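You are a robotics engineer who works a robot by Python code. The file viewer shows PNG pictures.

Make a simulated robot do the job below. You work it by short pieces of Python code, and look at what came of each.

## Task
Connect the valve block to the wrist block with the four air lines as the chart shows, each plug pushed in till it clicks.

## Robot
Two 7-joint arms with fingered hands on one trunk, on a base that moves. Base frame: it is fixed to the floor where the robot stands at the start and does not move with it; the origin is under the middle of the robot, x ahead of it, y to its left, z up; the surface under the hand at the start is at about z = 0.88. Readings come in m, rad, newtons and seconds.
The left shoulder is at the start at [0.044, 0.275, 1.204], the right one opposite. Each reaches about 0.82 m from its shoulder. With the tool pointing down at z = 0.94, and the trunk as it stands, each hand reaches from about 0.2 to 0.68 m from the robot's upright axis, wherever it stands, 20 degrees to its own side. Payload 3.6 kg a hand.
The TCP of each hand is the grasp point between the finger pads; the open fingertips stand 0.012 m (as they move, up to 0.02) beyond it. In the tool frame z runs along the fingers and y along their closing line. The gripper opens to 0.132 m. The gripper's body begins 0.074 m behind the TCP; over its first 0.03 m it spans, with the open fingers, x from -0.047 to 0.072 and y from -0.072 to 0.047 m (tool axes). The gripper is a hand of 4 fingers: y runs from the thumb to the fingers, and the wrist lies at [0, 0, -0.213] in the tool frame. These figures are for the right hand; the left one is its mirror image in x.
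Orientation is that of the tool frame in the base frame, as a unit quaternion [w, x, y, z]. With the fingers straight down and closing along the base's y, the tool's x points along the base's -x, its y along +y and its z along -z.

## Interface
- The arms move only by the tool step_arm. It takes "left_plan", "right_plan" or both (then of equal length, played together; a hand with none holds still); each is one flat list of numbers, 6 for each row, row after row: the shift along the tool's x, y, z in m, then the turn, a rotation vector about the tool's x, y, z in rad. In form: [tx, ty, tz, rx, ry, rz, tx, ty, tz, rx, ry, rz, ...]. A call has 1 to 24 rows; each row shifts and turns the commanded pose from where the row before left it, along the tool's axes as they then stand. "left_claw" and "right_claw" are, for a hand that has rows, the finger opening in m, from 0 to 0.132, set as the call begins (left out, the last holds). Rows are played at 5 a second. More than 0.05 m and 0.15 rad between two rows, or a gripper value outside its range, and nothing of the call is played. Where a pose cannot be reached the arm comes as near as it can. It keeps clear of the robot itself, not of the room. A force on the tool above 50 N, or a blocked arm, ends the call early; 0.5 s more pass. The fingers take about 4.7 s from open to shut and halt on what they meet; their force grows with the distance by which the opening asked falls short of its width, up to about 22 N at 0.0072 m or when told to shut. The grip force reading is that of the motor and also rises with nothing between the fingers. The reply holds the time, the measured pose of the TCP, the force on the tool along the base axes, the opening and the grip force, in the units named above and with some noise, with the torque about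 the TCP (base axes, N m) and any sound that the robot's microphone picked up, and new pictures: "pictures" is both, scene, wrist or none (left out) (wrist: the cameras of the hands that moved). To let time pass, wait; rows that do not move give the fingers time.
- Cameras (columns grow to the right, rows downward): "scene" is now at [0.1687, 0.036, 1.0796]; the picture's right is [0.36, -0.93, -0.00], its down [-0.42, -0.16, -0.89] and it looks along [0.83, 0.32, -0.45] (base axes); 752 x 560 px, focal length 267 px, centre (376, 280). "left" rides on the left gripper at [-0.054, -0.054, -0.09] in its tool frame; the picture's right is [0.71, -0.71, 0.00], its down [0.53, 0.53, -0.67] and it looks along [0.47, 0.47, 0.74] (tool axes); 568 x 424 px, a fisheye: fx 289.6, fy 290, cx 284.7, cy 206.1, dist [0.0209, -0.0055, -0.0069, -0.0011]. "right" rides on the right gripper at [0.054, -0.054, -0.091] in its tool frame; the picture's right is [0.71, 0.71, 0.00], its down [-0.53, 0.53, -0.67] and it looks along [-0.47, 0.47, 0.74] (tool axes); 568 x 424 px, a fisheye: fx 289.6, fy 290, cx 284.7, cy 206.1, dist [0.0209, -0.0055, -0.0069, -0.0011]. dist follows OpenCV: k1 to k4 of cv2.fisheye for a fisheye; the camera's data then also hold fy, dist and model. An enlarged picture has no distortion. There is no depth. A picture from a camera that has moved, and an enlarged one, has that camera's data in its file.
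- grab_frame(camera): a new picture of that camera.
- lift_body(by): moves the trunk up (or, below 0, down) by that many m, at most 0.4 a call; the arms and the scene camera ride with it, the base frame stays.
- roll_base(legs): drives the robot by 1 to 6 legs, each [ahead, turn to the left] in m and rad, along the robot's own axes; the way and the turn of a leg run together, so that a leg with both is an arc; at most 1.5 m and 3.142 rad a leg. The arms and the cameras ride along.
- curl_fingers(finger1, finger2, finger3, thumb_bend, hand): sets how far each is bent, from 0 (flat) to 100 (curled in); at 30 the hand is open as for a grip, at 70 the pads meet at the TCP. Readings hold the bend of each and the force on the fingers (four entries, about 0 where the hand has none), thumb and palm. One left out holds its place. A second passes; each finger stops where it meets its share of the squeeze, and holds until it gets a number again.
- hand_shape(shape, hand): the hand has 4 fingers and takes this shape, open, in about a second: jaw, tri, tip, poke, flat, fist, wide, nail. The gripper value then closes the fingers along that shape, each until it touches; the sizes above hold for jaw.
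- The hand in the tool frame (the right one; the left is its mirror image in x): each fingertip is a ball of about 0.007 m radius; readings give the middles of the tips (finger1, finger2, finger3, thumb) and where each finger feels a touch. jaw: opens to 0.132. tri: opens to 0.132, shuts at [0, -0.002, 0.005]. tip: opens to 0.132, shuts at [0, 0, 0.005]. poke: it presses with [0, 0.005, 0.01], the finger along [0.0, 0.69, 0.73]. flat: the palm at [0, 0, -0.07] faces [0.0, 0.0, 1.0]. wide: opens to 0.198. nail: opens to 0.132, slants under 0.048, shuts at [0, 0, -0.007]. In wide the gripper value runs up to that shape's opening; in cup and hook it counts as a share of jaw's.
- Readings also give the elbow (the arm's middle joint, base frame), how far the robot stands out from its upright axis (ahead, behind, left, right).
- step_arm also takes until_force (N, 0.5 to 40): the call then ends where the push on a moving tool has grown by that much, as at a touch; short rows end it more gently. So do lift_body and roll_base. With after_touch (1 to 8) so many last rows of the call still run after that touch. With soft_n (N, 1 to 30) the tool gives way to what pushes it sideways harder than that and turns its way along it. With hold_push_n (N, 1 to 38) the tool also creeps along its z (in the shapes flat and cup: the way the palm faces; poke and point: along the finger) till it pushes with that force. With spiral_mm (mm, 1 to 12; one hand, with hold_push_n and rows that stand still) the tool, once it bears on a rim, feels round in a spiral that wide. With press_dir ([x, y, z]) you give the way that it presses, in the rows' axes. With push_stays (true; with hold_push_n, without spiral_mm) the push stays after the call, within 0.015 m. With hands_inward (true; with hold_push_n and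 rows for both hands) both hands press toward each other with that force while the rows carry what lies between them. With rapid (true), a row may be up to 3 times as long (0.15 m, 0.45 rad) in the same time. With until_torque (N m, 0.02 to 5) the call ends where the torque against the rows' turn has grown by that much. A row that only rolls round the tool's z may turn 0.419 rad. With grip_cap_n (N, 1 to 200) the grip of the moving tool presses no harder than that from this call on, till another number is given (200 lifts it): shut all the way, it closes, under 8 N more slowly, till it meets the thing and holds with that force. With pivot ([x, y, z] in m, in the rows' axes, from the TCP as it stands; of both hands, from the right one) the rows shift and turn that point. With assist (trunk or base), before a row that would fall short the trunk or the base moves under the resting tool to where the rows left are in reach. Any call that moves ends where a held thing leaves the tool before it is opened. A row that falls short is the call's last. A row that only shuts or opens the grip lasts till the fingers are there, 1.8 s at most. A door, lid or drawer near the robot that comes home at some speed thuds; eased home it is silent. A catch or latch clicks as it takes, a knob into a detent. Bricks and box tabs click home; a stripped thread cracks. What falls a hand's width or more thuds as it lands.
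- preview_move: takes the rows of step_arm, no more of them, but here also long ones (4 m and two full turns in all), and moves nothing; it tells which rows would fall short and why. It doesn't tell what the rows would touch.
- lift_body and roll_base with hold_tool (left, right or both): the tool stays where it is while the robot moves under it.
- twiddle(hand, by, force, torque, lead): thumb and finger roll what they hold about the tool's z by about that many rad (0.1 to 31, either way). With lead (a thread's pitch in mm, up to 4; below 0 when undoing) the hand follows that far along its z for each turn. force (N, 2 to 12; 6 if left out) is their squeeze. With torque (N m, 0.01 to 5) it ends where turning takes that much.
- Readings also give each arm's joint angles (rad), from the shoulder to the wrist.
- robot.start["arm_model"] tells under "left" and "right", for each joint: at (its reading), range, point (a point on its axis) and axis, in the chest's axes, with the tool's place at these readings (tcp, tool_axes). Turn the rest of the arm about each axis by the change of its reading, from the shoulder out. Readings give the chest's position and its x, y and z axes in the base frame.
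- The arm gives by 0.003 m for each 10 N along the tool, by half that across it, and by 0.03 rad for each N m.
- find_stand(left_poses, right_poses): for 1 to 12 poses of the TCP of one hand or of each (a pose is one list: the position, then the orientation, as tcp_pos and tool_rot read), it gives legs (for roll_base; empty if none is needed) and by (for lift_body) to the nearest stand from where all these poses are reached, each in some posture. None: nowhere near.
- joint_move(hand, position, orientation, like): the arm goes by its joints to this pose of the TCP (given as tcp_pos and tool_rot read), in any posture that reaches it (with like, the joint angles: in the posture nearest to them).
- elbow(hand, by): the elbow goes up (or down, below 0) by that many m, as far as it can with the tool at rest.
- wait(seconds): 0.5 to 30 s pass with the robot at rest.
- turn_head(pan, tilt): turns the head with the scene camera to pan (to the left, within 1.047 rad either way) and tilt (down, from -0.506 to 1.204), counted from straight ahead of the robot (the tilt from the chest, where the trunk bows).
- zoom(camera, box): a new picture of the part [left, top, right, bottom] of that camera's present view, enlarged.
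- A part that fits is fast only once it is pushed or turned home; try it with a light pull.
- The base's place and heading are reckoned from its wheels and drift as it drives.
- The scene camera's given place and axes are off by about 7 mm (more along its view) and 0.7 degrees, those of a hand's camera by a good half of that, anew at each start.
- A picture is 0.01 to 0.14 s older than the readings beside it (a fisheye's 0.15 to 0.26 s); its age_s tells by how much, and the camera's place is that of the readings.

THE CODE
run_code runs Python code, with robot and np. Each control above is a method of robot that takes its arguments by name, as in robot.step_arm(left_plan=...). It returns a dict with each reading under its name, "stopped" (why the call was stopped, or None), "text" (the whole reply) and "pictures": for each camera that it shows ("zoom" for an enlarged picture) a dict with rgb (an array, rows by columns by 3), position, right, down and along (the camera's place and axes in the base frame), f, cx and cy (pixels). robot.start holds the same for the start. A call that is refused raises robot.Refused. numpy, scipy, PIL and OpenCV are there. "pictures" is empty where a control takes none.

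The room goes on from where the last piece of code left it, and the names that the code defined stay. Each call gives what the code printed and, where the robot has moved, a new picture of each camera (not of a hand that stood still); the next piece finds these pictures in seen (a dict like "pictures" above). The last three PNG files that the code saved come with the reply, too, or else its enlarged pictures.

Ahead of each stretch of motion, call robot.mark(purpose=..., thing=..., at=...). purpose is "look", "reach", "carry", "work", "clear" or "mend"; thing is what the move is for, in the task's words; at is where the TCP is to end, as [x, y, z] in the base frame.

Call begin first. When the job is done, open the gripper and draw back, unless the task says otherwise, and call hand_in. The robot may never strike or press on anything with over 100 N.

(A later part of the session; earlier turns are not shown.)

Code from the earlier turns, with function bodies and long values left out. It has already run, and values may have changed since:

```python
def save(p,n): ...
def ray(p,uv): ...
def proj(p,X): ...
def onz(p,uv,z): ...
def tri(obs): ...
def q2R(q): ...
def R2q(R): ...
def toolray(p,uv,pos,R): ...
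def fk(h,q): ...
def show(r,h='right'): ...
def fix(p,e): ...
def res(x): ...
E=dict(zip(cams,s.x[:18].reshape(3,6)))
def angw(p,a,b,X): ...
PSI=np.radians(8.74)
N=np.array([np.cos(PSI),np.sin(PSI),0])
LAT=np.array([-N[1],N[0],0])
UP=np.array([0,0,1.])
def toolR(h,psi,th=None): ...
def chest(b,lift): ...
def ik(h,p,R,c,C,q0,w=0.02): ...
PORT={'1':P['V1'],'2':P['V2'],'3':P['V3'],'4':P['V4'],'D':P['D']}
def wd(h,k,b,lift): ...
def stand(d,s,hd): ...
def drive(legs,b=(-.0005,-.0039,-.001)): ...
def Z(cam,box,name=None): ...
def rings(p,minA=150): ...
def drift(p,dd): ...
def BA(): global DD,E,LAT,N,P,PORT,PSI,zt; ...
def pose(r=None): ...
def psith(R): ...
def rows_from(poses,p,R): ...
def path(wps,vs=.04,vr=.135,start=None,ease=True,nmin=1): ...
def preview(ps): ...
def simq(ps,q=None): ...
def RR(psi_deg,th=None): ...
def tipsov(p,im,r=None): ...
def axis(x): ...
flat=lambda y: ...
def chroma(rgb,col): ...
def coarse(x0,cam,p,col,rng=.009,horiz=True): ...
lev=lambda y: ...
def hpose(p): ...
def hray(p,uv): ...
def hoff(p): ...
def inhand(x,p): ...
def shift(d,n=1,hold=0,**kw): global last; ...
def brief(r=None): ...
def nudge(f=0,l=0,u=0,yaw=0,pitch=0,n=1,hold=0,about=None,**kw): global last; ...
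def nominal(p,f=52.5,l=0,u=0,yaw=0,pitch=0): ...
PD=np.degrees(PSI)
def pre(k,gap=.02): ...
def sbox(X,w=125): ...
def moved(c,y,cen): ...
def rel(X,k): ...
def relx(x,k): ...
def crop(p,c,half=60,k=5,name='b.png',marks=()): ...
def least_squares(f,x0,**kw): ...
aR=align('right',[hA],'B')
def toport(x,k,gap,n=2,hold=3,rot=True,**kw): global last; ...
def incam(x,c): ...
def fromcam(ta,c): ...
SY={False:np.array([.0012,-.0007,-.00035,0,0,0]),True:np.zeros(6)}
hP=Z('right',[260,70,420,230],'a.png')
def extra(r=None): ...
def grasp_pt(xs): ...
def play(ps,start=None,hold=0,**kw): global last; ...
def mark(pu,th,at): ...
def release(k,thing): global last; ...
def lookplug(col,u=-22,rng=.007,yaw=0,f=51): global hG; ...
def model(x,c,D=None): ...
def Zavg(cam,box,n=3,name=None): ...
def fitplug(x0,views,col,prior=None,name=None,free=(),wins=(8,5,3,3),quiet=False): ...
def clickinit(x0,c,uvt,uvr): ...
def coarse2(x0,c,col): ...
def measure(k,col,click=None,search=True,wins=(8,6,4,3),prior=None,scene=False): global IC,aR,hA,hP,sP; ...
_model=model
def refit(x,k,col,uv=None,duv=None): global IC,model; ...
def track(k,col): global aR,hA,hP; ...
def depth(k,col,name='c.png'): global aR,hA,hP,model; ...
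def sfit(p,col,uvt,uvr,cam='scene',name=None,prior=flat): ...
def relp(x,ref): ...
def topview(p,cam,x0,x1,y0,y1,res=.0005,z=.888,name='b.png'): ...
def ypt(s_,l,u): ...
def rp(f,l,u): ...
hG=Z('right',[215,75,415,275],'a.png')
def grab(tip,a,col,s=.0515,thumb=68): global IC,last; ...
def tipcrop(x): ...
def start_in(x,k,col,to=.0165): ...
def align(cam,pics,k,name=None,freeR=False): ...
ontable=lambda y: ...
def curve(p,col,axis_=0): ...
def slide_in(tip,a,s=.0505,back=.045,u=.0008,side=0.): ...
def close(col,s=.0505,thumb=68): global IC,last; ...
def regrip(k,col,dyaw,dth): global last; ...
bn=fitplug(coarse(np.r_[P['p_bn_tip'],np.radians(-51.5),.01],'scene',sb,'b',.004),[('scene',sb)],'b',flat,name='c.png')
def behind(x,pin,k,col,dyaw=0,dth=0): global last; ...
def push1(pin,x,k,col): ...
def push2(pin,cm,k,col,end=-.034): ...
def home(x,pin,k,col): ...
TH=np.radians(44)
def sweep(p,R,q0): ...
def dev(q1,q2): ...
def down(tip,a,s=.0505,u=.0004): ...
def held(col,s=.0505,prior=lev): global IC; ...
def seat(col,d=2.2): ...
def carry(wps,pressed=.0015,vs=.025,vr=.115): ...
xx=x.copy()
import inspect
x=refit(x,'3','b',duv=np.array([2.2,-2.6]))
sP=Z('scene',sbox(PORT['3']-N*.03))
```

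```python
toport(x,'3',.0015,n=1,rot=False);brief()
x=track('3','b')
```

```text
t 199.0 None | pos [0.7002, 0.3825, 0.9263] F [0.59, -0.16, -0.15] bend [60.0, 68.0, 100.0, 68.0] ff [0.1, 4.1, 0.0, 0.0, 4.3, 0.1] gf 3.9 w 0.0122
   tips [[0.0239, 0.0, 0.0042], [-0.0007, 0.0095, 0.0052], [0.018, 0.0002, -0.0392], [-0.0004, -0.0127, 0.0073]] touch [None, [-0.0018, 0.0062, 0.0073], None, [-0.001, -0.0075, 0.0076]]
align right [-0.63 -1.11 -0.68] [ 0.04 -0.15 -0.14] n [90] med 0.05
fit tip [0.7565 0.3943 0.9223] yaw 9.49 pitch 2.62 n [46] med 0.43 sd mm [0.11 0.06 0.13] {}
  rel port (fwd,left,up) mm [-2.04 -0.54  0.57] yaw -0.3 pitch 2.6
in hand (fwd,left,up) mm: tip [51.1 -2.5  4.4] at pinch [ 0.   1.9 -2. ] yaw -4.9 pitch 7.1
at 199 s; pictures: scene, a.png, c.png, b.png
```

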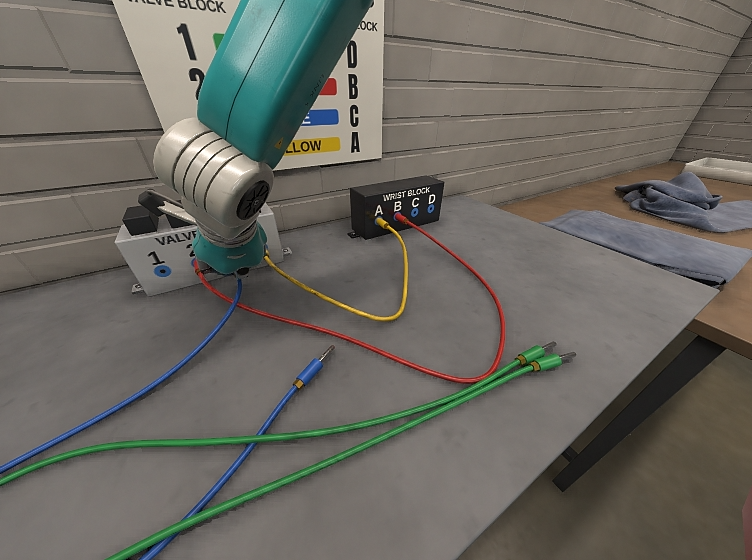

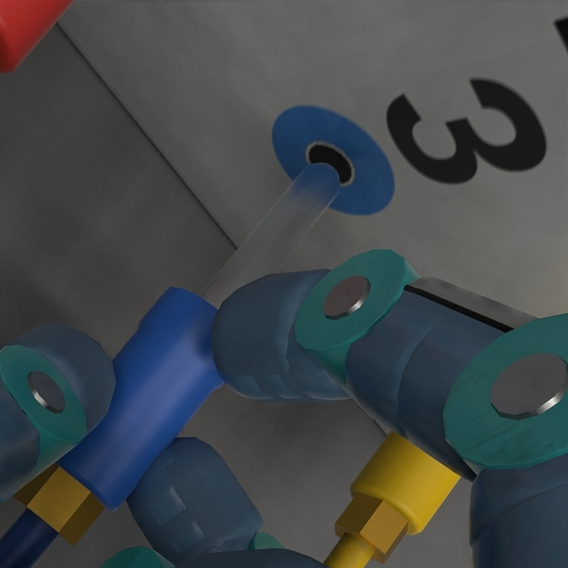

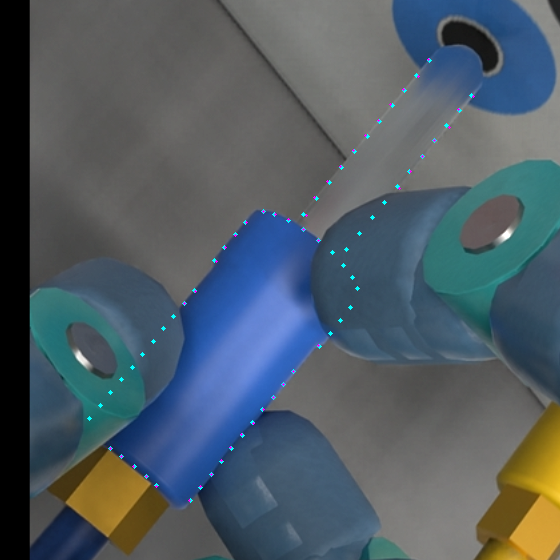

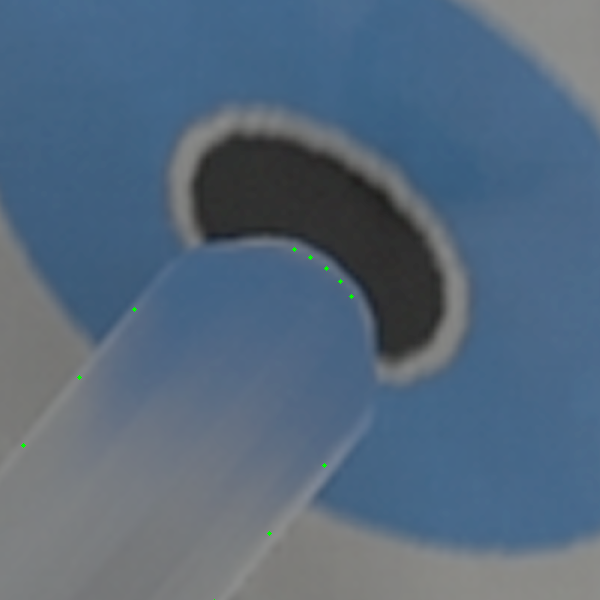

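```python
x,pin=start_in(x,'3','b',to=.015)
```

```text
t 202.8 None | pos [0.7148, 0.385, 0.926] F [-4.9, -1.3, 0.3] bend [60.0, 69.0, 100.0, 68.0] ff [0.0, 5.5, 0.1, 0.0, 5.0, 0.1] gf 5.3 w 0.0122
   tips [[0.0239, 0.0, 0.0042], [-0.0007, 0.0095, 0.0052], [0.018, 0.0002, -0.0392], [-0.0004, -0.0127, 0.0073]] touch [None, [-0.0003, 0.0048, 0.007], None, [-0.0018, -0.008, 0.0072]]
went 0.014812460506540604
align right [ 1.4  -0.18 -0.55] [ 0.06 -0.22 -0.19] n [77] med 0.19
fit tip [0.7683 0.3966 0.9221] yaw 8.25 pitch 2.92 n [29] med 0.47 sd mm [0.1  0.11 0.12] {}
  rel port (fwd,left,up) mm [10.03 -0.31  0.35] yaw -1.6 pitch 2.9
  pinch rel port [-39.81  -1.12  -0.63] psi,th [ 4.7 39.1]
at 203 s; pictures: scene, right, a.png, c.png
```

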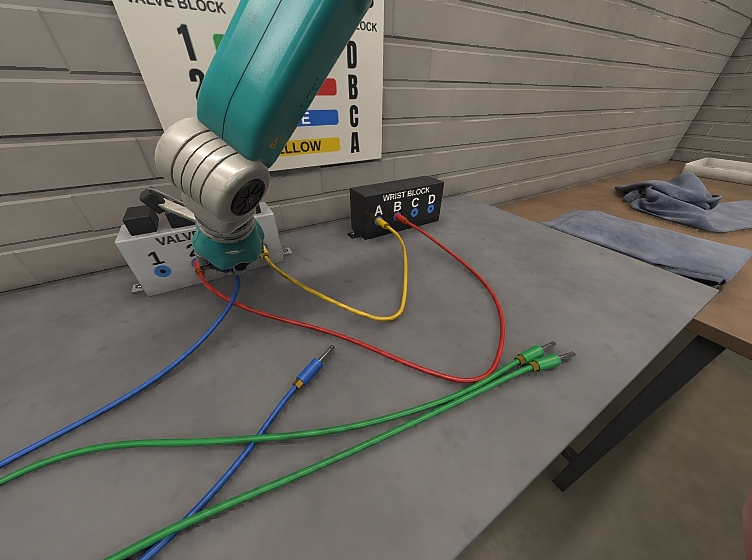

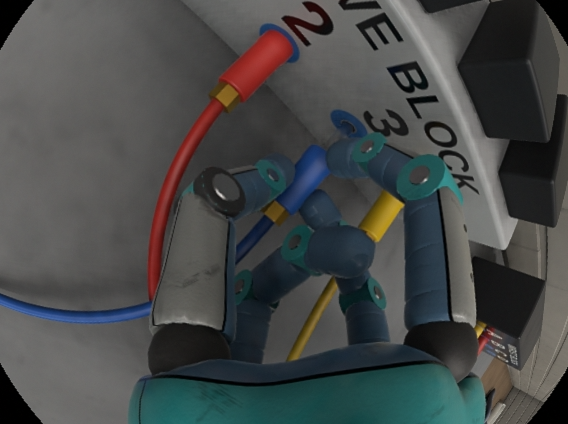

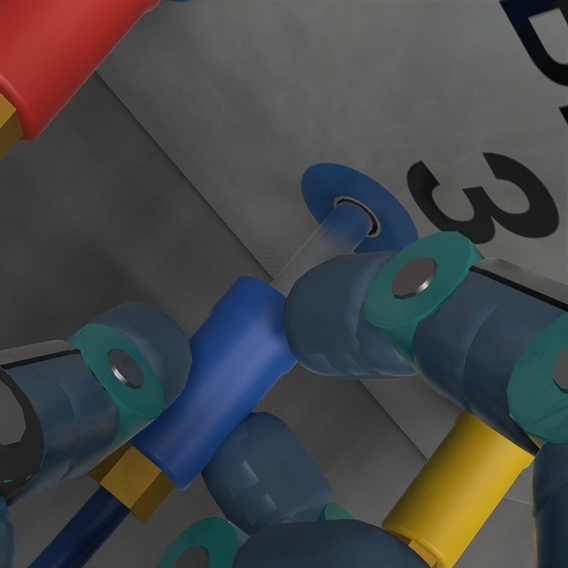

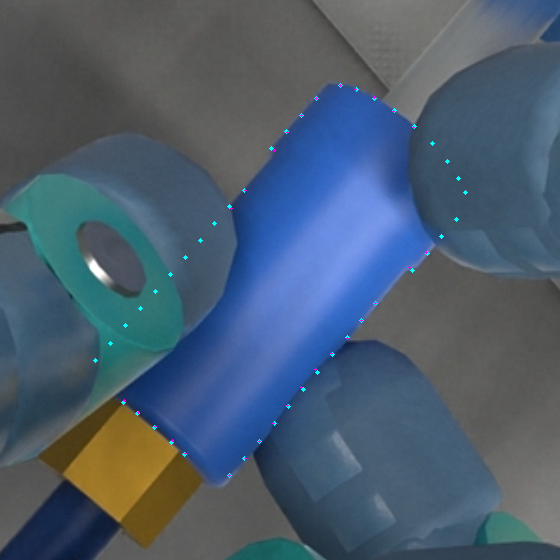

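```python
x,pin=regrip('3','b',-5.5,5)
```

```text
t 203.7 None | pos [0.7181, 0.3853, 0.926] F [-0.96, -0.42, 0.44] bend [60.0, 62.0, 100.0, 62.0] ff [0.0, 0.1, 0.1, 0.0, 0.0, 0.0] gf 0.0 w 0.0164
   tips [[0.0239, 0.0, 0.0042], [-0.0002, 0.0196, 0.0047], [0.018, 0.0002, -0.0392], [-0.0002, -0.0209, 0.005]] touch None
align right [1.41 0.91 0.1 ] [ 0.08 -0.14 -0.21] n [75] med 0.03
fit tip [0.7685 0.3968 0.9221] yaw 8.88 pitch 3.03 n [44] med 0.26 sd mm [0.07 0.09 0.12] {}
  rel port (fwd,left,up) mm [10.2  -0.1   0.33] yaw -1.0 pitch 3.0
  pinch rel port [-36.05  -1.65  -0.1 ] psi,th [ 4.7 39.2]
t 205.9 None | pos [0.6855, 0.3841, 0.9236] F [0.2, -0.39, 0.11] bend [60.0, 68.0, 100.0, 69.0] ff [0.1, 0.0, 0.0, 0.0, 0.0, 0.0] gf 0.0 w 0.0099
   tips [[0.0239, 0.0, 0.0042], [-0.0002, 0.0092, 0.0062], [0.018, 0.0002, -0.0392], [-0.0003, -0.0086, 0.0061]] touch None
align right [ 2.21 -0.22  1.13] [ 0.09 -0.14 -0.2 ] n [112] med 0.02
fit tip [0.7682 0.3967 0.9218] yaw 8.06 pitch 1.80 n [32] med 0.24 sd mm [0.17 0.09 0.12] {}
  rel port (fwd,left,up) mm [ 9.91 -0.16  0.1 ] yaw -1.8 pitch 1.8
  pinch rel port [-67.5    2.04  -2.37] psi,th [-0.8 44.1]
at 206 s; pictures: scene, right, a.png, c.png
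```

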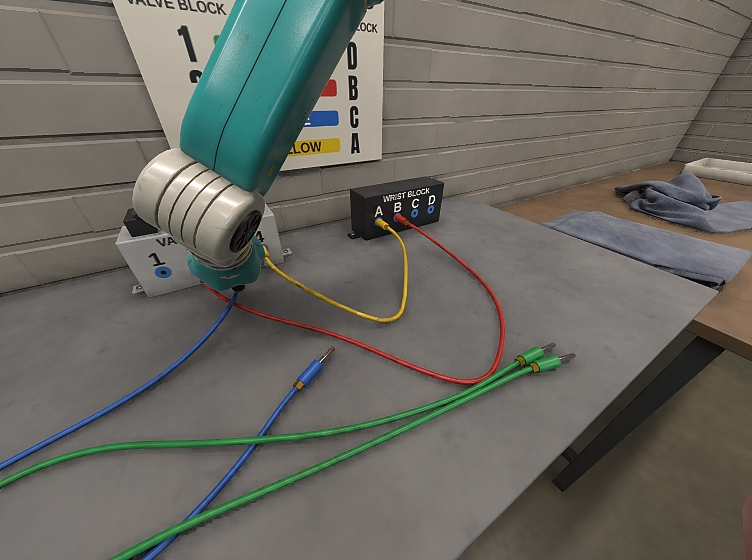

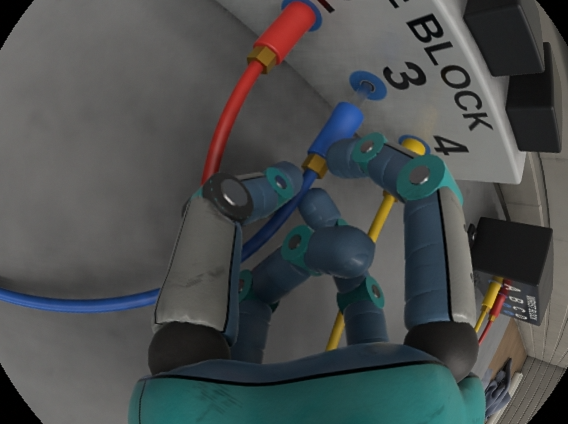

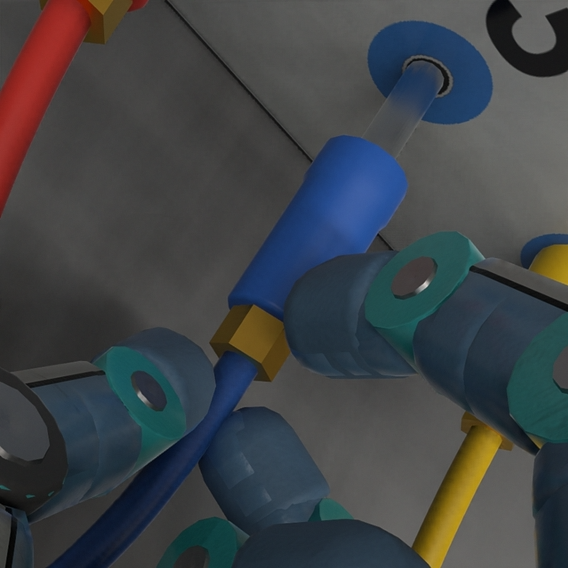

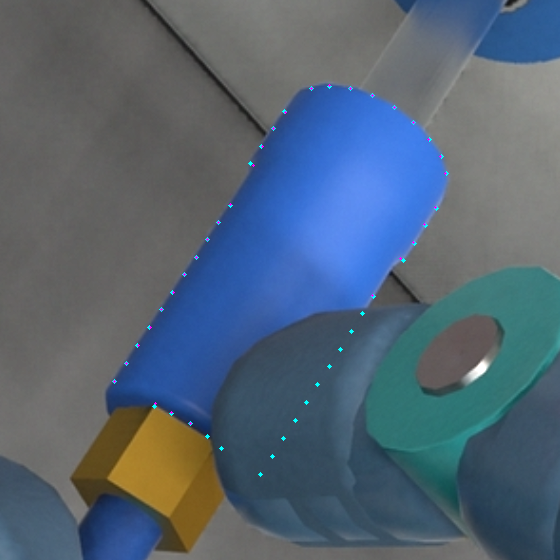

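```python
x,pin=home(x,pin,'3','b')
```

```text
t 207.6 None | pos [0.6969, 0.3829, 0.9223] F [-7.5, -0.4, 1.1] bend [60.0, 69.0, 100.0, 69.0] ff [0.0, 0.0, 0.1, 0.1, 0.0, 0.1] gf 0.1 w 0.0099
   tips [[0.0239, 0.0, 0.0042], [-0.0003, 0.0079, 0.0062], [0.018, 0.0002, -0.0392], [-0.0003, -0.008, 0.0048]] touch None
align right [1.11 0.69 1.66] [ 0.   -0.19 -0.12] n [96] med 0.14
fit tip [0.775  0.3979 0.9218] yaw 9.46 pitch 0.75 n [34] med 0.23 sd mm [0.14 0.1  0.13] {}
  rel port (fwd,left,up) mm [16.81 -0.09  0.08] yaw -0.4 pitch 0.8
  pinch rel port [-56.54  -1.03  -2.38] psi,th [-0.7 43.7]
   >> heard: snap
t 209.7 None | pos [0.712, 0.3843, 0.9249] F [-12.32, -1.91, 0.38] bend [60.0, 71.0, 100.0, 66.0] ff [0.0, 1.3, 0.0, 0.0, 0.1, 0.1] gf 0.2 w 0.0113
   tips [[0.0239, 0.0, 0.0042], [-0.0008, 0.0062, 0.0039], [0.018, 0.0002, -0.0392], [0.0008, -0.0107, 0.0034]] touch [None, [0.0044, 0.0035, 0.008], None, None]
   >> heard: snap
align right [1.11 0.99 1.1 ] [ 0.07 -0.14 -0.16] n [81] med 0.04
fit tip [0.7901 0.4004 0.922 ] yaw 9.20 pitch 0.73 n [25] med 0.20 sd mm [0.09 0.18 0.3 ] {}
  rel port (fwd,left,up) mm [32.11 -0.26  0.31] yaw -0.6 pitch 0.7
  pinch rel port [-42.26  -0.18  -1.19] psi,th [-0.6 43.4]
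at 210 s; pictures: scene, right, a.png, c.png
```

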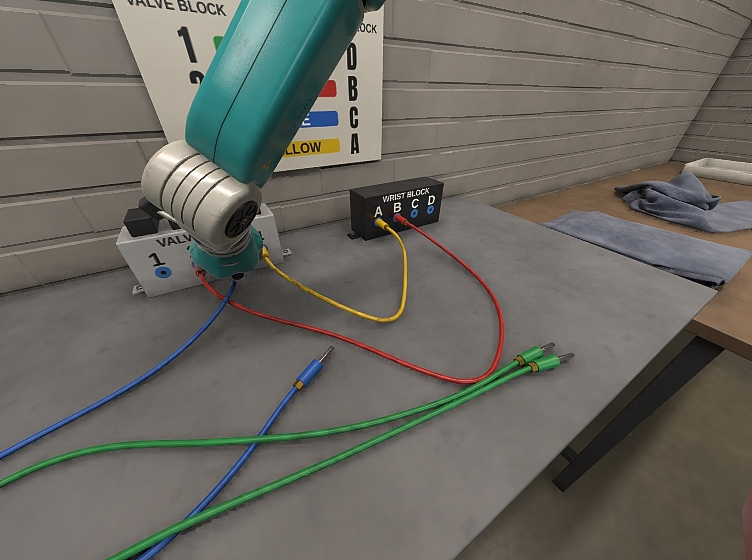

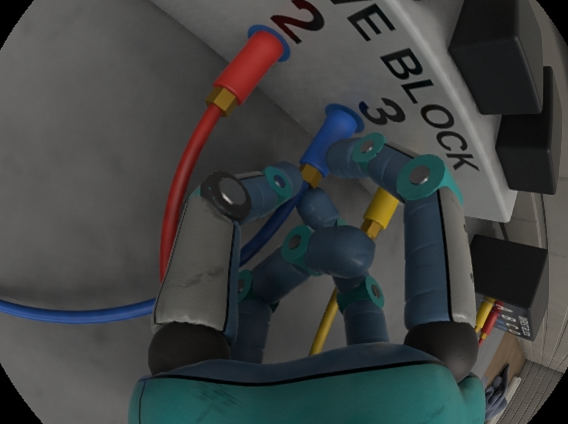

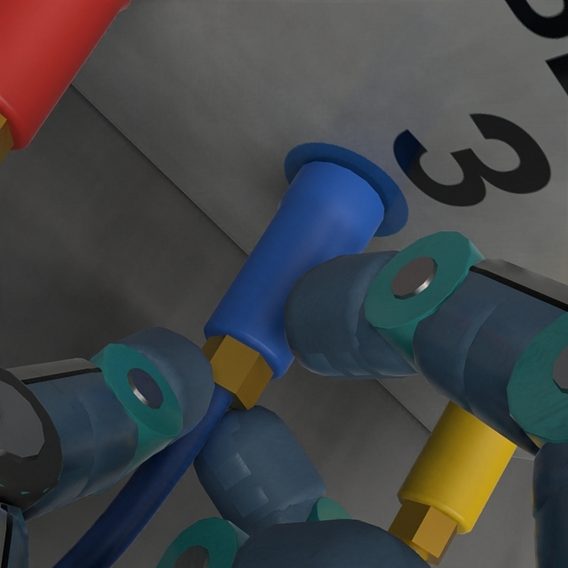

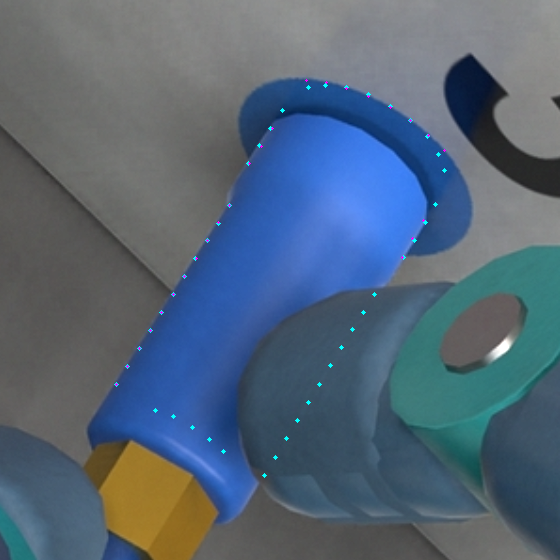

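```python
def depth2(k,col,d0=.0295,name='c.png'):
    global model
    c=aR(hP)
    def pr(y):
        a=axis(y);m=y[:3]-a*((y[:3]-PORT[k])@N)/(a@N)-PORT[k];return [m@LAT/.0002,m[2]/.0002,(y[3]-PSI)/.02,y[4]/.02]
    model=lambda *a:tuple(v[22:-5] for v in _model(*a))
    try:x=fitplug(np.r_[PORT[k]+N*d0,PSI,0],[(None,c)],col,pr,name=name,wins=(6,4,3))
    finally:model=_model
    relx(x,k);return x
depth2('3','b')
p=Z('scene',[250,320,365,406],'a.png')
xs=fitplug(coarse(bn,'scene',p,'b'),[('scene',p)],'b',flat,name='b.png')
print(xs,grasp_pt(xs))
```

```text
fit tip [0.7872 0.3998 0.9221] yaw 9.07 pitch 0.94 n [26] med 0.24 sd mm [0.14 0.18 0.27] {}
  rel port (fwd,left,up) mm [29.16 -0.35  0.38] yaw -0.8 pitch 0.9
fit tip [0.5245 0.2751 0.8901] yaw -51.30 pitch 0.53 n [69] med 0.44 sd mm [0.06 0.04 0.05] {}
[ 0.5245  0.2751  0.8901 -0.8954  0.0093] (array([0.4937, 0.3111, 0.889 ]), np.float64(-51.30330000022352))
at 210 s; pictures: c.png, a.png, b.png
```

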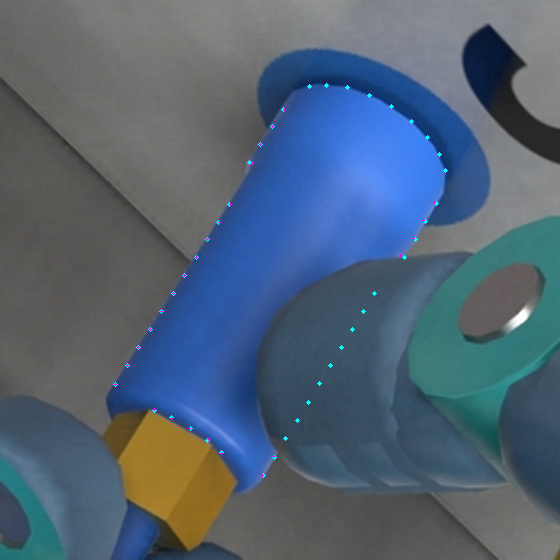

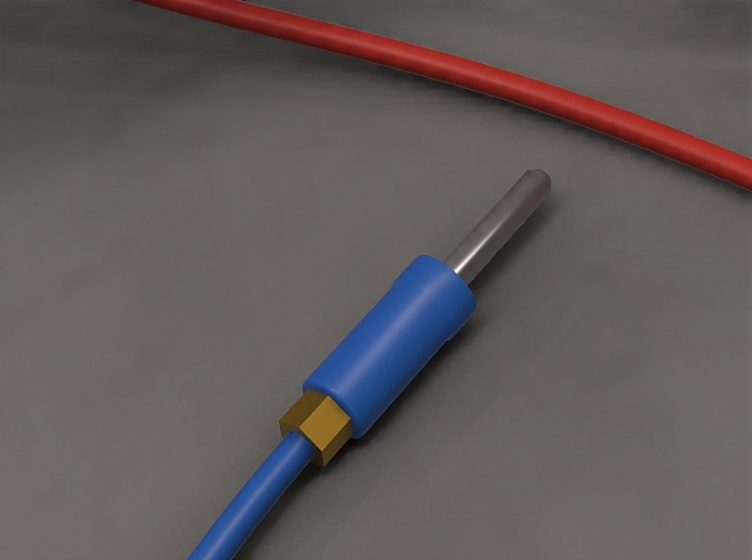

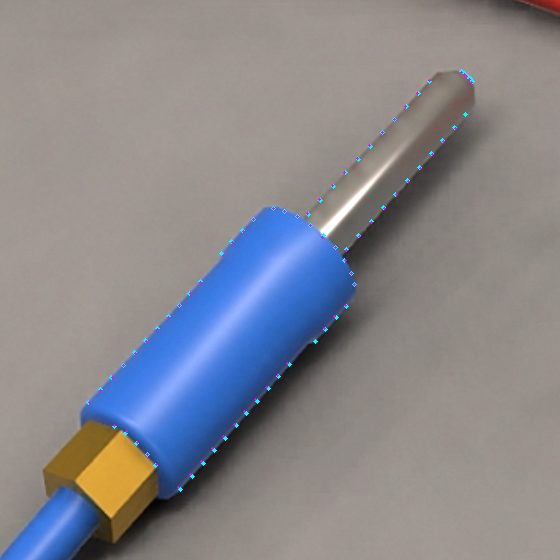

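```python
release('3','blue air line plug in valve port 3')
gp,psi=grasp_pt(xs);gp=gp+[-.001,.002,0]
mark('reach','blue air line, free plug',gp)
ps=path([(PORT['3']-N*.08+UP*.045,RR(PD,42)),(gp+[.02,.01,.06],RR(psi+10,TH)),(gp+UP*.022,RR(psi,TH))])
pv=preview(ps);print(len(ps),pv)
if pv.startswith('every'):
    play(ps,hold=2);last=robot.curl_fingers(hand='right',finger2=64,thumb_bend=64);brief();print(last['right_joint angles'],last['right_elbow'])
    x,tip,a=lookplug('b')
```

```text
t 211.4 None | pos [0.7039, 0.3841, 0.9245] F [0.65, 0.45, 0.4] bend [60.0, 62.0, 100.0, 62.0] ff [0.0, 0.0, 0.0, 0.1, 0.0, 0.0] gf 0.0 w 0.0172
   tips [[0.0239, 0.0, 0.0042], [0.0003, 0.0195, 0.0053], [0.018, 0.0002, -0.0392], [0.0001, -0.022, 0.0063]] touch None
13 every row is in reach
right fingertips at the last pose, as now bent (base frame): [[0.508, 0.295, 0.912], [0.478, 0.302, 0.912], [0.504, 0.3, 0.956], [0.511, 0.328, 0.911]]
t 215.4 None | pos [0.4911, 0.3158, 0.9153] F [-0.07, -0.15, -0.16] bend [60.0, 64.0, 100.0, 65.0] ff [0.0, 0.0, 0.0, 0.0, 0.0, 0.0] gf 0.1 w 0.0141
   tips [[0.0239, 0.0, 0.0042], [-0.0004, 0.0169, 0.0062], [0.018, 0.0002, -0.0392], [0.0001, -0.017, 0.0063]] touch None
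[1.569, 0.646, -1.963, 1.958, -1.761, 0.922, 1.332] [0.5573, 0.0991, 1.312]
fit tip [0.513  0.2841 0.8777] yaw -48.20 pitch 0.56 n [27] med 0.50 sd mm [0.34 0.21 0.75] {}
in hand (fwd,left,up) mm: tip [50.8 -3.6  1.7] at pinch [  0.   -7.8 -47.3] yaw 4.8 pitch 43.9
at 215 s; pictures: scene, right, a.png, c.png
```

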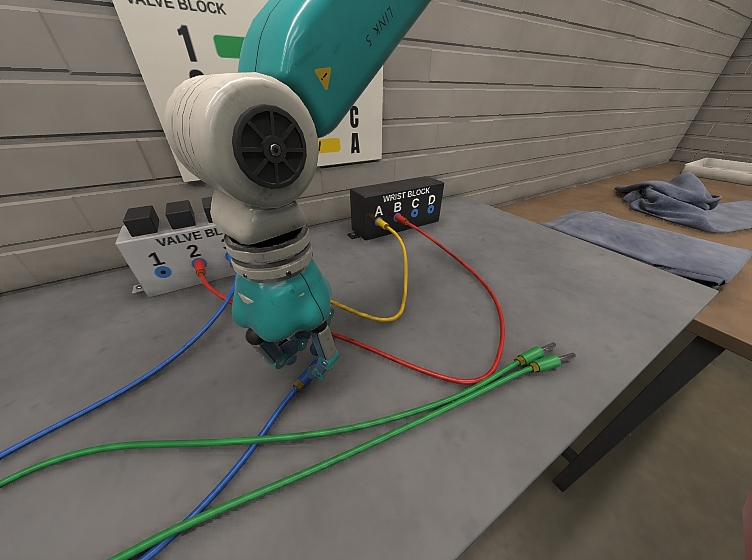

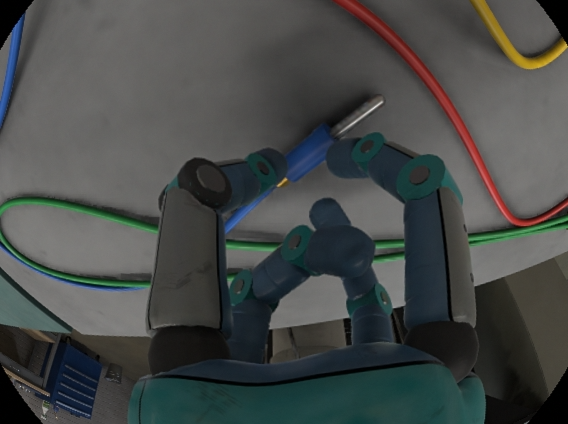

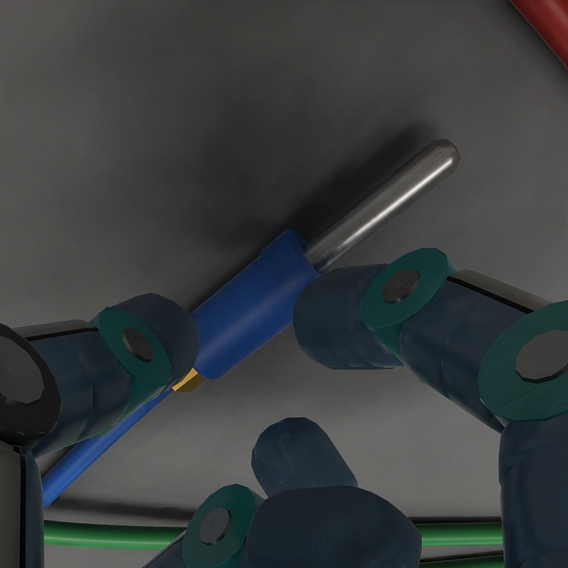

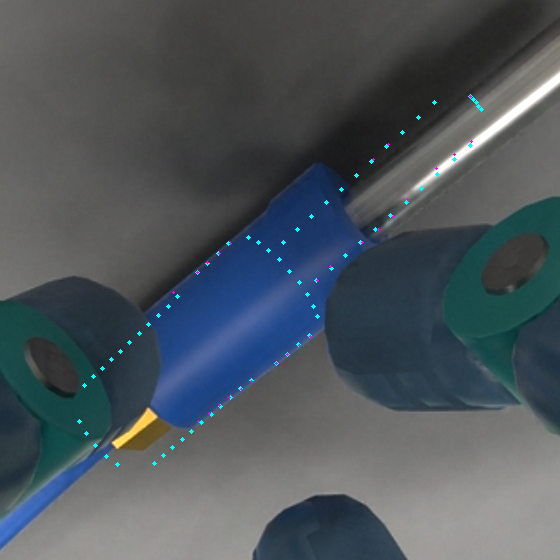

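```python
print(TH)
x=sfit(hG,'b',(455,148),(190,370),cam='right',name='c.png',prior=lev)
print(x)
```

```text
0.767944870877505
fit tip [0.5242 0.2741 0.888 ] yaw -52.26 pitch 0.53 n [53] med 0.39 sd mm [0.14 0.08 0.28] {}
[ 0.5242  0.2741  0.888  -0.9121  0.0093]
at 215 s; pictures: c.png
```

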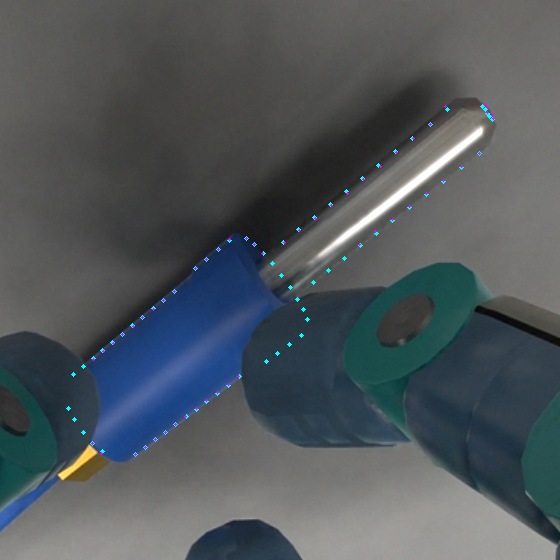

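```python
g=x[:3]-axis(x)*.0505;g[2]=.889;psi=np.degrees(x[3])
ps=path([(g+UP*.016,RR(psi))])
pv=preview(ps);print(len(ps),pv)
if pv.startswith('every'):
    play(ps,hold=2);brief();print(last['right_joint angles'],last['right_elbow'])
    x,tip,a=lookplug('b',u=-16)
```

```text
7 every row is in reach
right fingertips at the last pose, as now bent (base frame): [[0.506, 0.299, 0.924], [0.483, 0.302, 0.906], [0.485, 0.327, 0.951], [0.509, 0.322, 0.906]]
t 217.3 None | pos [0.4934, 0.3155, 0.911] F [0.2, 0.15, -0.12] bend [60.0, 64.0, 100.0, 65.0] ff [0.0, 0.0, 0.0, 0.1, 0.0, 0.0] gf 0.0 w 0.0141
   tips [[0.0239, 0.0, 0.0042], [-0.0004, 0.0169, 0.0062], [0.018, 0.0002, -0.0392], [0.0001, -0.017, 0.0063]] touch None
[1.641, 0.079, -2.098, 1.625, -1.641, 1.51, 1.574] [0.4939, 0.2629, 1.2796]
fit tip [0.5231 0.2736 0.8884] yaw -52.16 pitch 0.75 n [55] med 0.23 sd mm [0.06 0.15 0.21] {}
in hand (fwd,left,up) mm: tip [ 47.5  -1.6 -17.2] at pinch [  0.   -1.6 -17.7] yaw 0.0 pitch 0.6
at 217 s; pictures: scene, right, a.png, c.png
```

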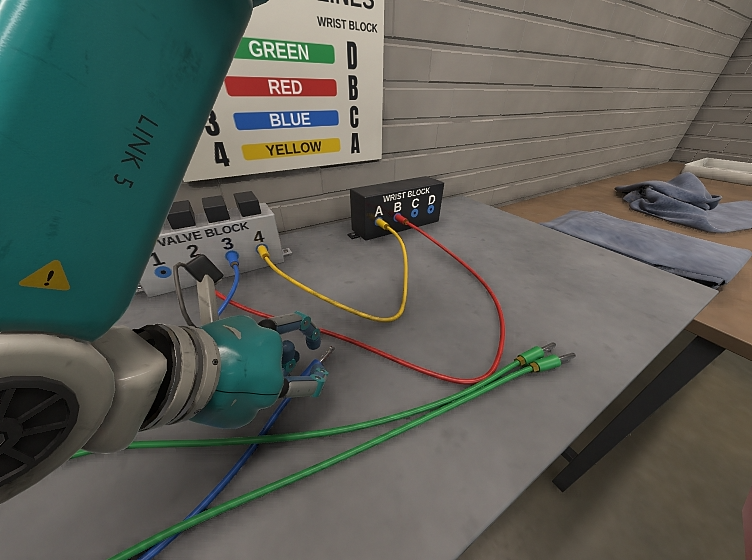

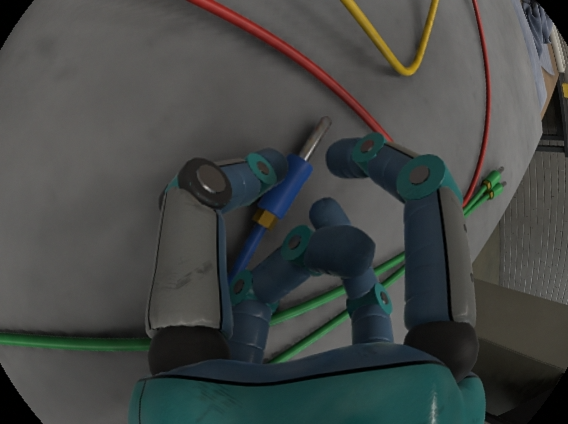

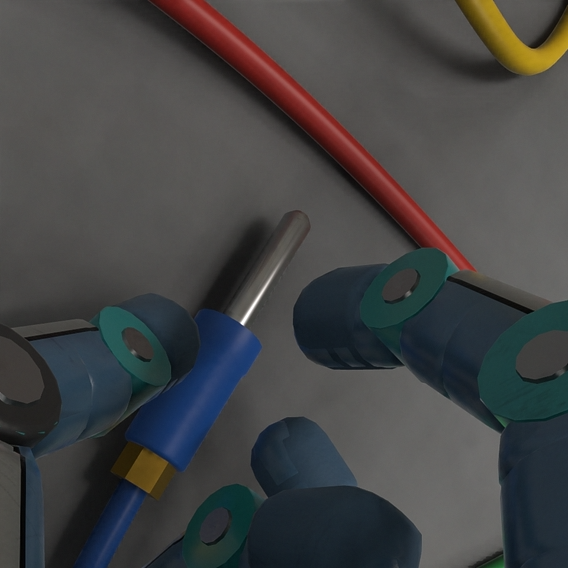

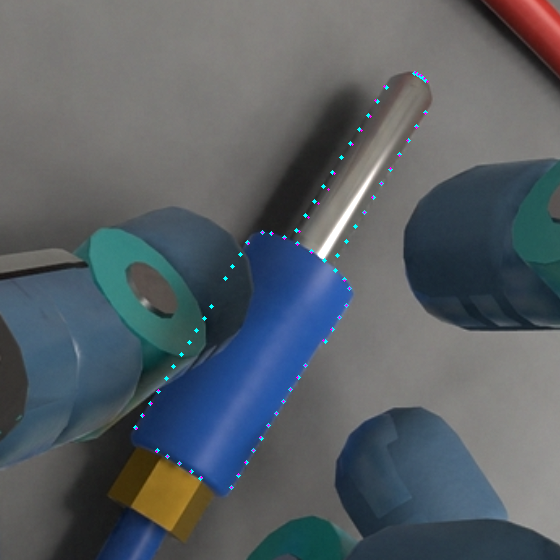

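```python
if down(tip,a,u=.001):
    close('b');seat('b')
```

```text
t 218.6 None | pos [0.4911, 0.3173, 0.8942] F [0.03, -0.35, 0.02] bend [60.0, 64.0, 100.0, 65.0] ff [0.0, 0.0, 0.0, 0.0, 0.0, 0.0] gf 0.0 w 0.0141
   tips [[0.0239, 0.0, 0.0042], [-0.0004, 0.0169, 0.0062], [0.018, 0.0002, -0.0392], [0.0001, -0.017, 0.0063]] touch None
t 220.6 None | pos [0.4912, 0.3172, 0.8945] F [0.55, 0.11, 0.74] bend [60.0, 66.0, 100.0, 67.0] ff [0.1, 6.9, 0.0, 0.0, 6.8, 0.0] gf 7.2 w 0.0102
   tips [[0.0239, 0.0, 0.0042], [0.0003, 0.0121, 0.0064], [0.018, 0.0002, -0.0392], [-0.0001, -0.009, 0.0038]] touch [None, [-0.0004, 0.0082, 0.0071], None, [-0.0014, -0.0049, 0.0059]]
fit tip [0.5271 0.2792 0.888 ] yaw -45.19 pitch 0.63 n [48] med 0.21 sd mm [0.04 0.1  0.14] {}
in hand (fwd,left,up) mm: tip [48.9  5.3 -1.9] at pinch [ 0.  -0.7 -2.4] yaw 7.0 pitch 0.6
t 222.4 stopped in row 4 (right hand): the held thing left the tool; the commanded pose is now the measured one | pos [0.4897, 0.3178, 0.8922] F [-0.15, -0.89, 6.19] bend [60.0, 65.0, 100.0, 67.0] ff [0.1, 9.3, 0.0, 0.1, 9.1, 0.0] gf 9.7 w 0.0101
   tips [[0.0239, 0.0, 0.0042], [-0.0003, 0.0135, 0.0072], [0.018, 0.0002, -0.0392], [0.0, -0.0071, 0.0035]] touch [None, [-0.0017, 0.0099, 0.007], None, [-0.0001, -0.0039, 0.0034]]
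fit tip [0.5287 0.2828 0.8888] yaw -41.65 pitch 0.58 n [49] med 0.22 sd mm [0.04 0.09 0.13] {}
in hand (fwd,left,up) mm: tip [47.7  8.9 -0.5] at pinch [ 0.  -0.  -0.9] yaw 10.6 pitch 0.5
at 223 s; pictures: scene, right, a.png, c.png
```

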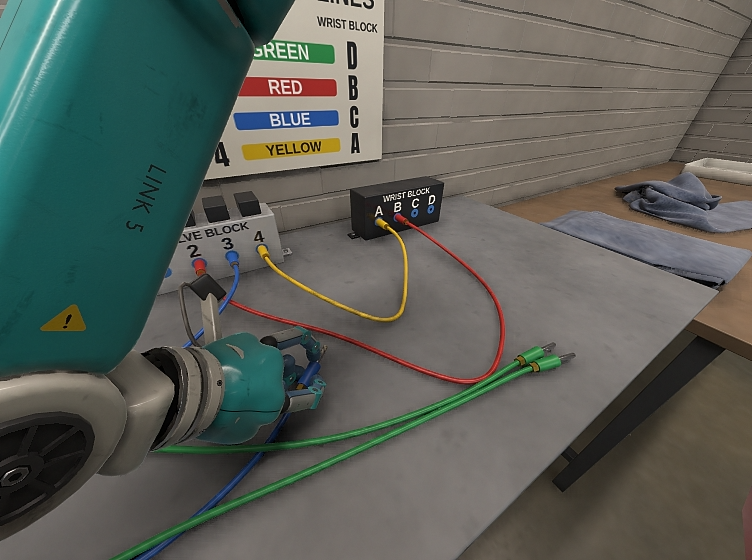

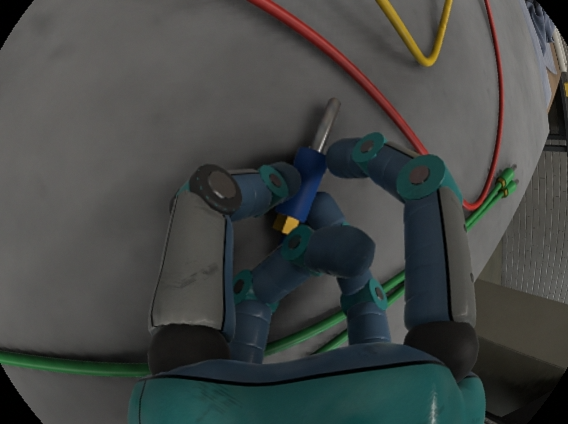

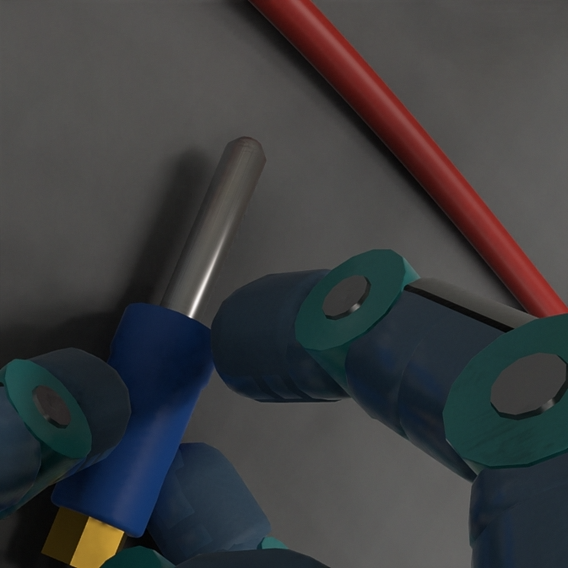

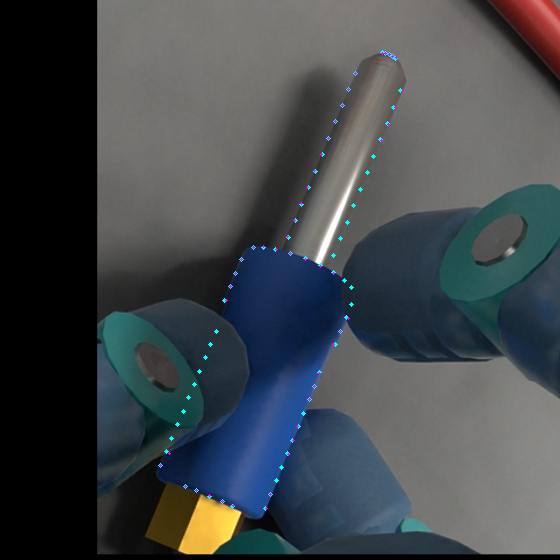

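```python
wps=[([.53,.25,.94],RR(-52)),([.60,.10,.95],RR(-38,43)),([.68,-.005,.945],RR(-8,42)),(pre('C',.012)+UP*.001,RR(PD-3,42))]
ps=path(wps,vs=.025,vr=.115);print(len(ps),preview(ps));simq(ps)
```

```text
21 every row is in reach
right fingertips at the last pose, as now bent (base frame): [[0.781, -0.009, 0.941], [0.766, -0.026, 0.923], [0.747, -0.013, 0.969], [0.762, -0.005, 0.925]]
0 [ 1.61  0.07 -2.12  1.61 -1.66  1.49  1.58] e 0.000 0.000 m 0.45 [0.5  0.26 1.27]
3 [ 1.71  0.27 -2.15  1.84 -1.69  1.46  1.58] e 0.000 0.000 m 0.42 [0.52 0.22 1.32]
6 [ 1.71  0.48 -2.22  2.01 -1.87  1.43  1.56] e 0.000 0.000 m 0.34 [0.55 0.16 1.34]
9 [ 1.64  0.76 -2.27  2.16 -2.18  1.45  1.43] e 0.000 0.000 m 0.30 [0.56 0.07 1.34]
12 [ 1.54  1.09 -2.28  2.22 -2.54  1.38  1.15] e 0.000 0.000 m 0.28 [ 0.54 -0.04  1.34]
15 [ 1.26  1.48 -2.04  2.17 -2.86  1.06  0.65] e 0.000 0.004 m 0.00 [ 0.47 -0.15  1.32]
18 [ 0.87  1.52 -1.56  1.89 -2.83  0.67  0.19] e 0.000 0.000 m 0.03 [ 0.44 -0.17  1.29]
20 [ 0.81  1.46 -1.46  1.71 -2.73  0.51 -0.02] e 0.000 0.000 m 0.13 [ 0.45 -0.17  1.27]
at 223 s; pictures: scene
```

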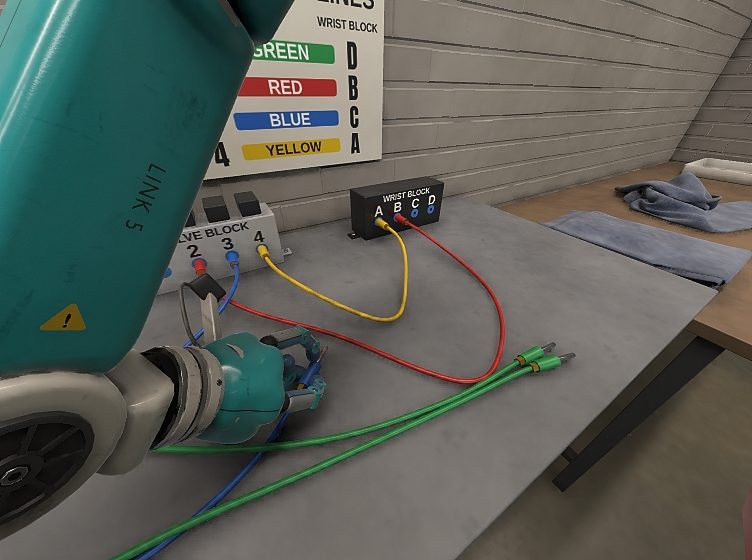

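```python
mark('carry','blue air line plug to wrist port C',pre('C',.012))
if carry([([.53,.26,.935],RR(-52)),([.595,.14,.948],RR(-45,43))],pressed=.0005):held('b')
```

```text
12 every row is in reach
   >> stopped in row 8 (right hand): the held thing left the tool; the commanded pose is now the measured one
STOP stopped in row 8 (right hand): the held thing left the tool; the commanded pose is now the measured one
t 224.4 stopped in row 8 (right hand): the held thing left the tool; the commanded pose is now the measured one | pos [0.5495, 0.2262, 0.948] F [0.0, 0.8, 0.4] bend [60.0, 73.0, 100.0, 68.0] ff [0.0, 0.1, 0.0, 0.0, 0.0, 0.0] gf 0.1 w 0.0107
   tips [[0.0239, 0.0, 0.0042], [0.0008, 0.0025, 0.001], [0.018, 0.0002, -0.0392], [0.0005, -0.0107, 0.005]] touch None
[1.726, 0.386, -2.197, 1.911, -1.766, 1.424, 1.545] [0.5336, 0.1884, 1.3321]
at 224 s; pictures: scene, right
```

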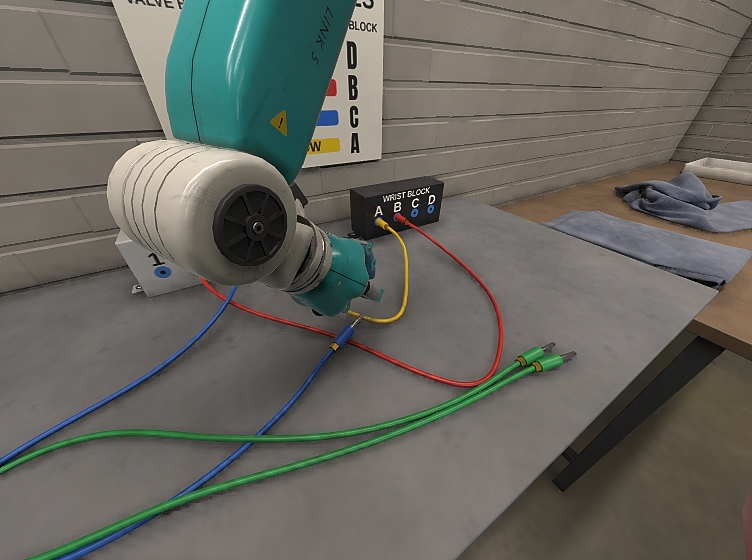

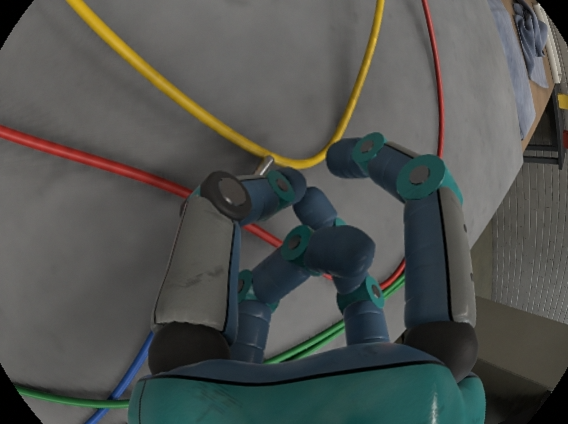

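```python
p=Z('scene',[290,295,400,377],'a.png')
q=robot.grab_frame(camera='scene')['pictures']['scene']
topview(q,'scene',.3,.85,-.1,.7,.001,.886,'b.png')
print(last['text'])
```

```text
time_s: 224.4
left_tcp_pos: [0.3838, 0.7402, 1.3651]
left_tool_rot: [-0.001, -0.172, 0.985, 0.0]
left_force: [0.4, -0.3, -0.8]
left_ft_torque: [0.01, 0.0, -0.02]
left_width: 0.1319
left_grasp_force: 0.2
left_shape: jaw
left_bend: [30.0, 30.0, 30.0, 30.0]
left_finger forces: [0.0, 0.0, 0.0, 0.0, 0.0, 0.0]
left_fingertips: [[-0.0734, 0.0004, 0.0054], [-0.0003, 0.0731, 0.0049], [0.0729, 0.0004, 0.0052], [0.0001, -0.0725, 0.0052]]
left_joint angles: [1.871, 1.29, -1.122, 1.653, -1.066, 2.011, -0.649]
left_elbow: [0.1565, 0.8591, 1.4457]
right_tcp_pos: [0.5495, 0.2262, 0.948]
right_tool_rot: [0.161, 0.838, -0.396, 0.339]
right_force: [0.0, 0.8, 0.4]
right_ft_torque: [0.04, 0.0, -0.01]
right_width: 0.0107
right_grasp_force: 0.1
right_shape: fingers
right_bend: [60.0, 73.0, 100.0, 68.0]
right_finger forces: [0.0, 0.1, 0.0, 0.0, 0.0, 0.0]
right_fingertips: [[0.0239, 0.0, 0.0042], [0.0008, 0.0025, 0.001], [0.018, 0.0002, -0.0392], [0.0005, -0.0107, 0.005]]
right_joint angles: [1.726, 0.386, -2.197, 1.911, -1.766, 1.424, 1.545]
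right_elbow: [0.5336, 0.1884, 1.3321]
right joints allow a turn about the tool's z of: [1.571, -4.538]
trunk travel left (down, up): [-0.557, 0.118]
robot x, y, heading: [0.1158, 0.32, 0.342]
stands out: [0.477, 0.254, 0.555, 0.348]
chest position: [0.1143, 0.3218, 1.2797]
chest axes: [[0.9417, 0.3363, -0.0044], [-0.3363, 0.9418, 0.0005], [0.0043, 0.001, 1.0]]
head pan, tilt: [-0.721, 0.618]
stopped in row 8 (right hand): the held thing left the tool; the commanded pose is now the measured one
at 224 s; pictures: a.png, b.png
```

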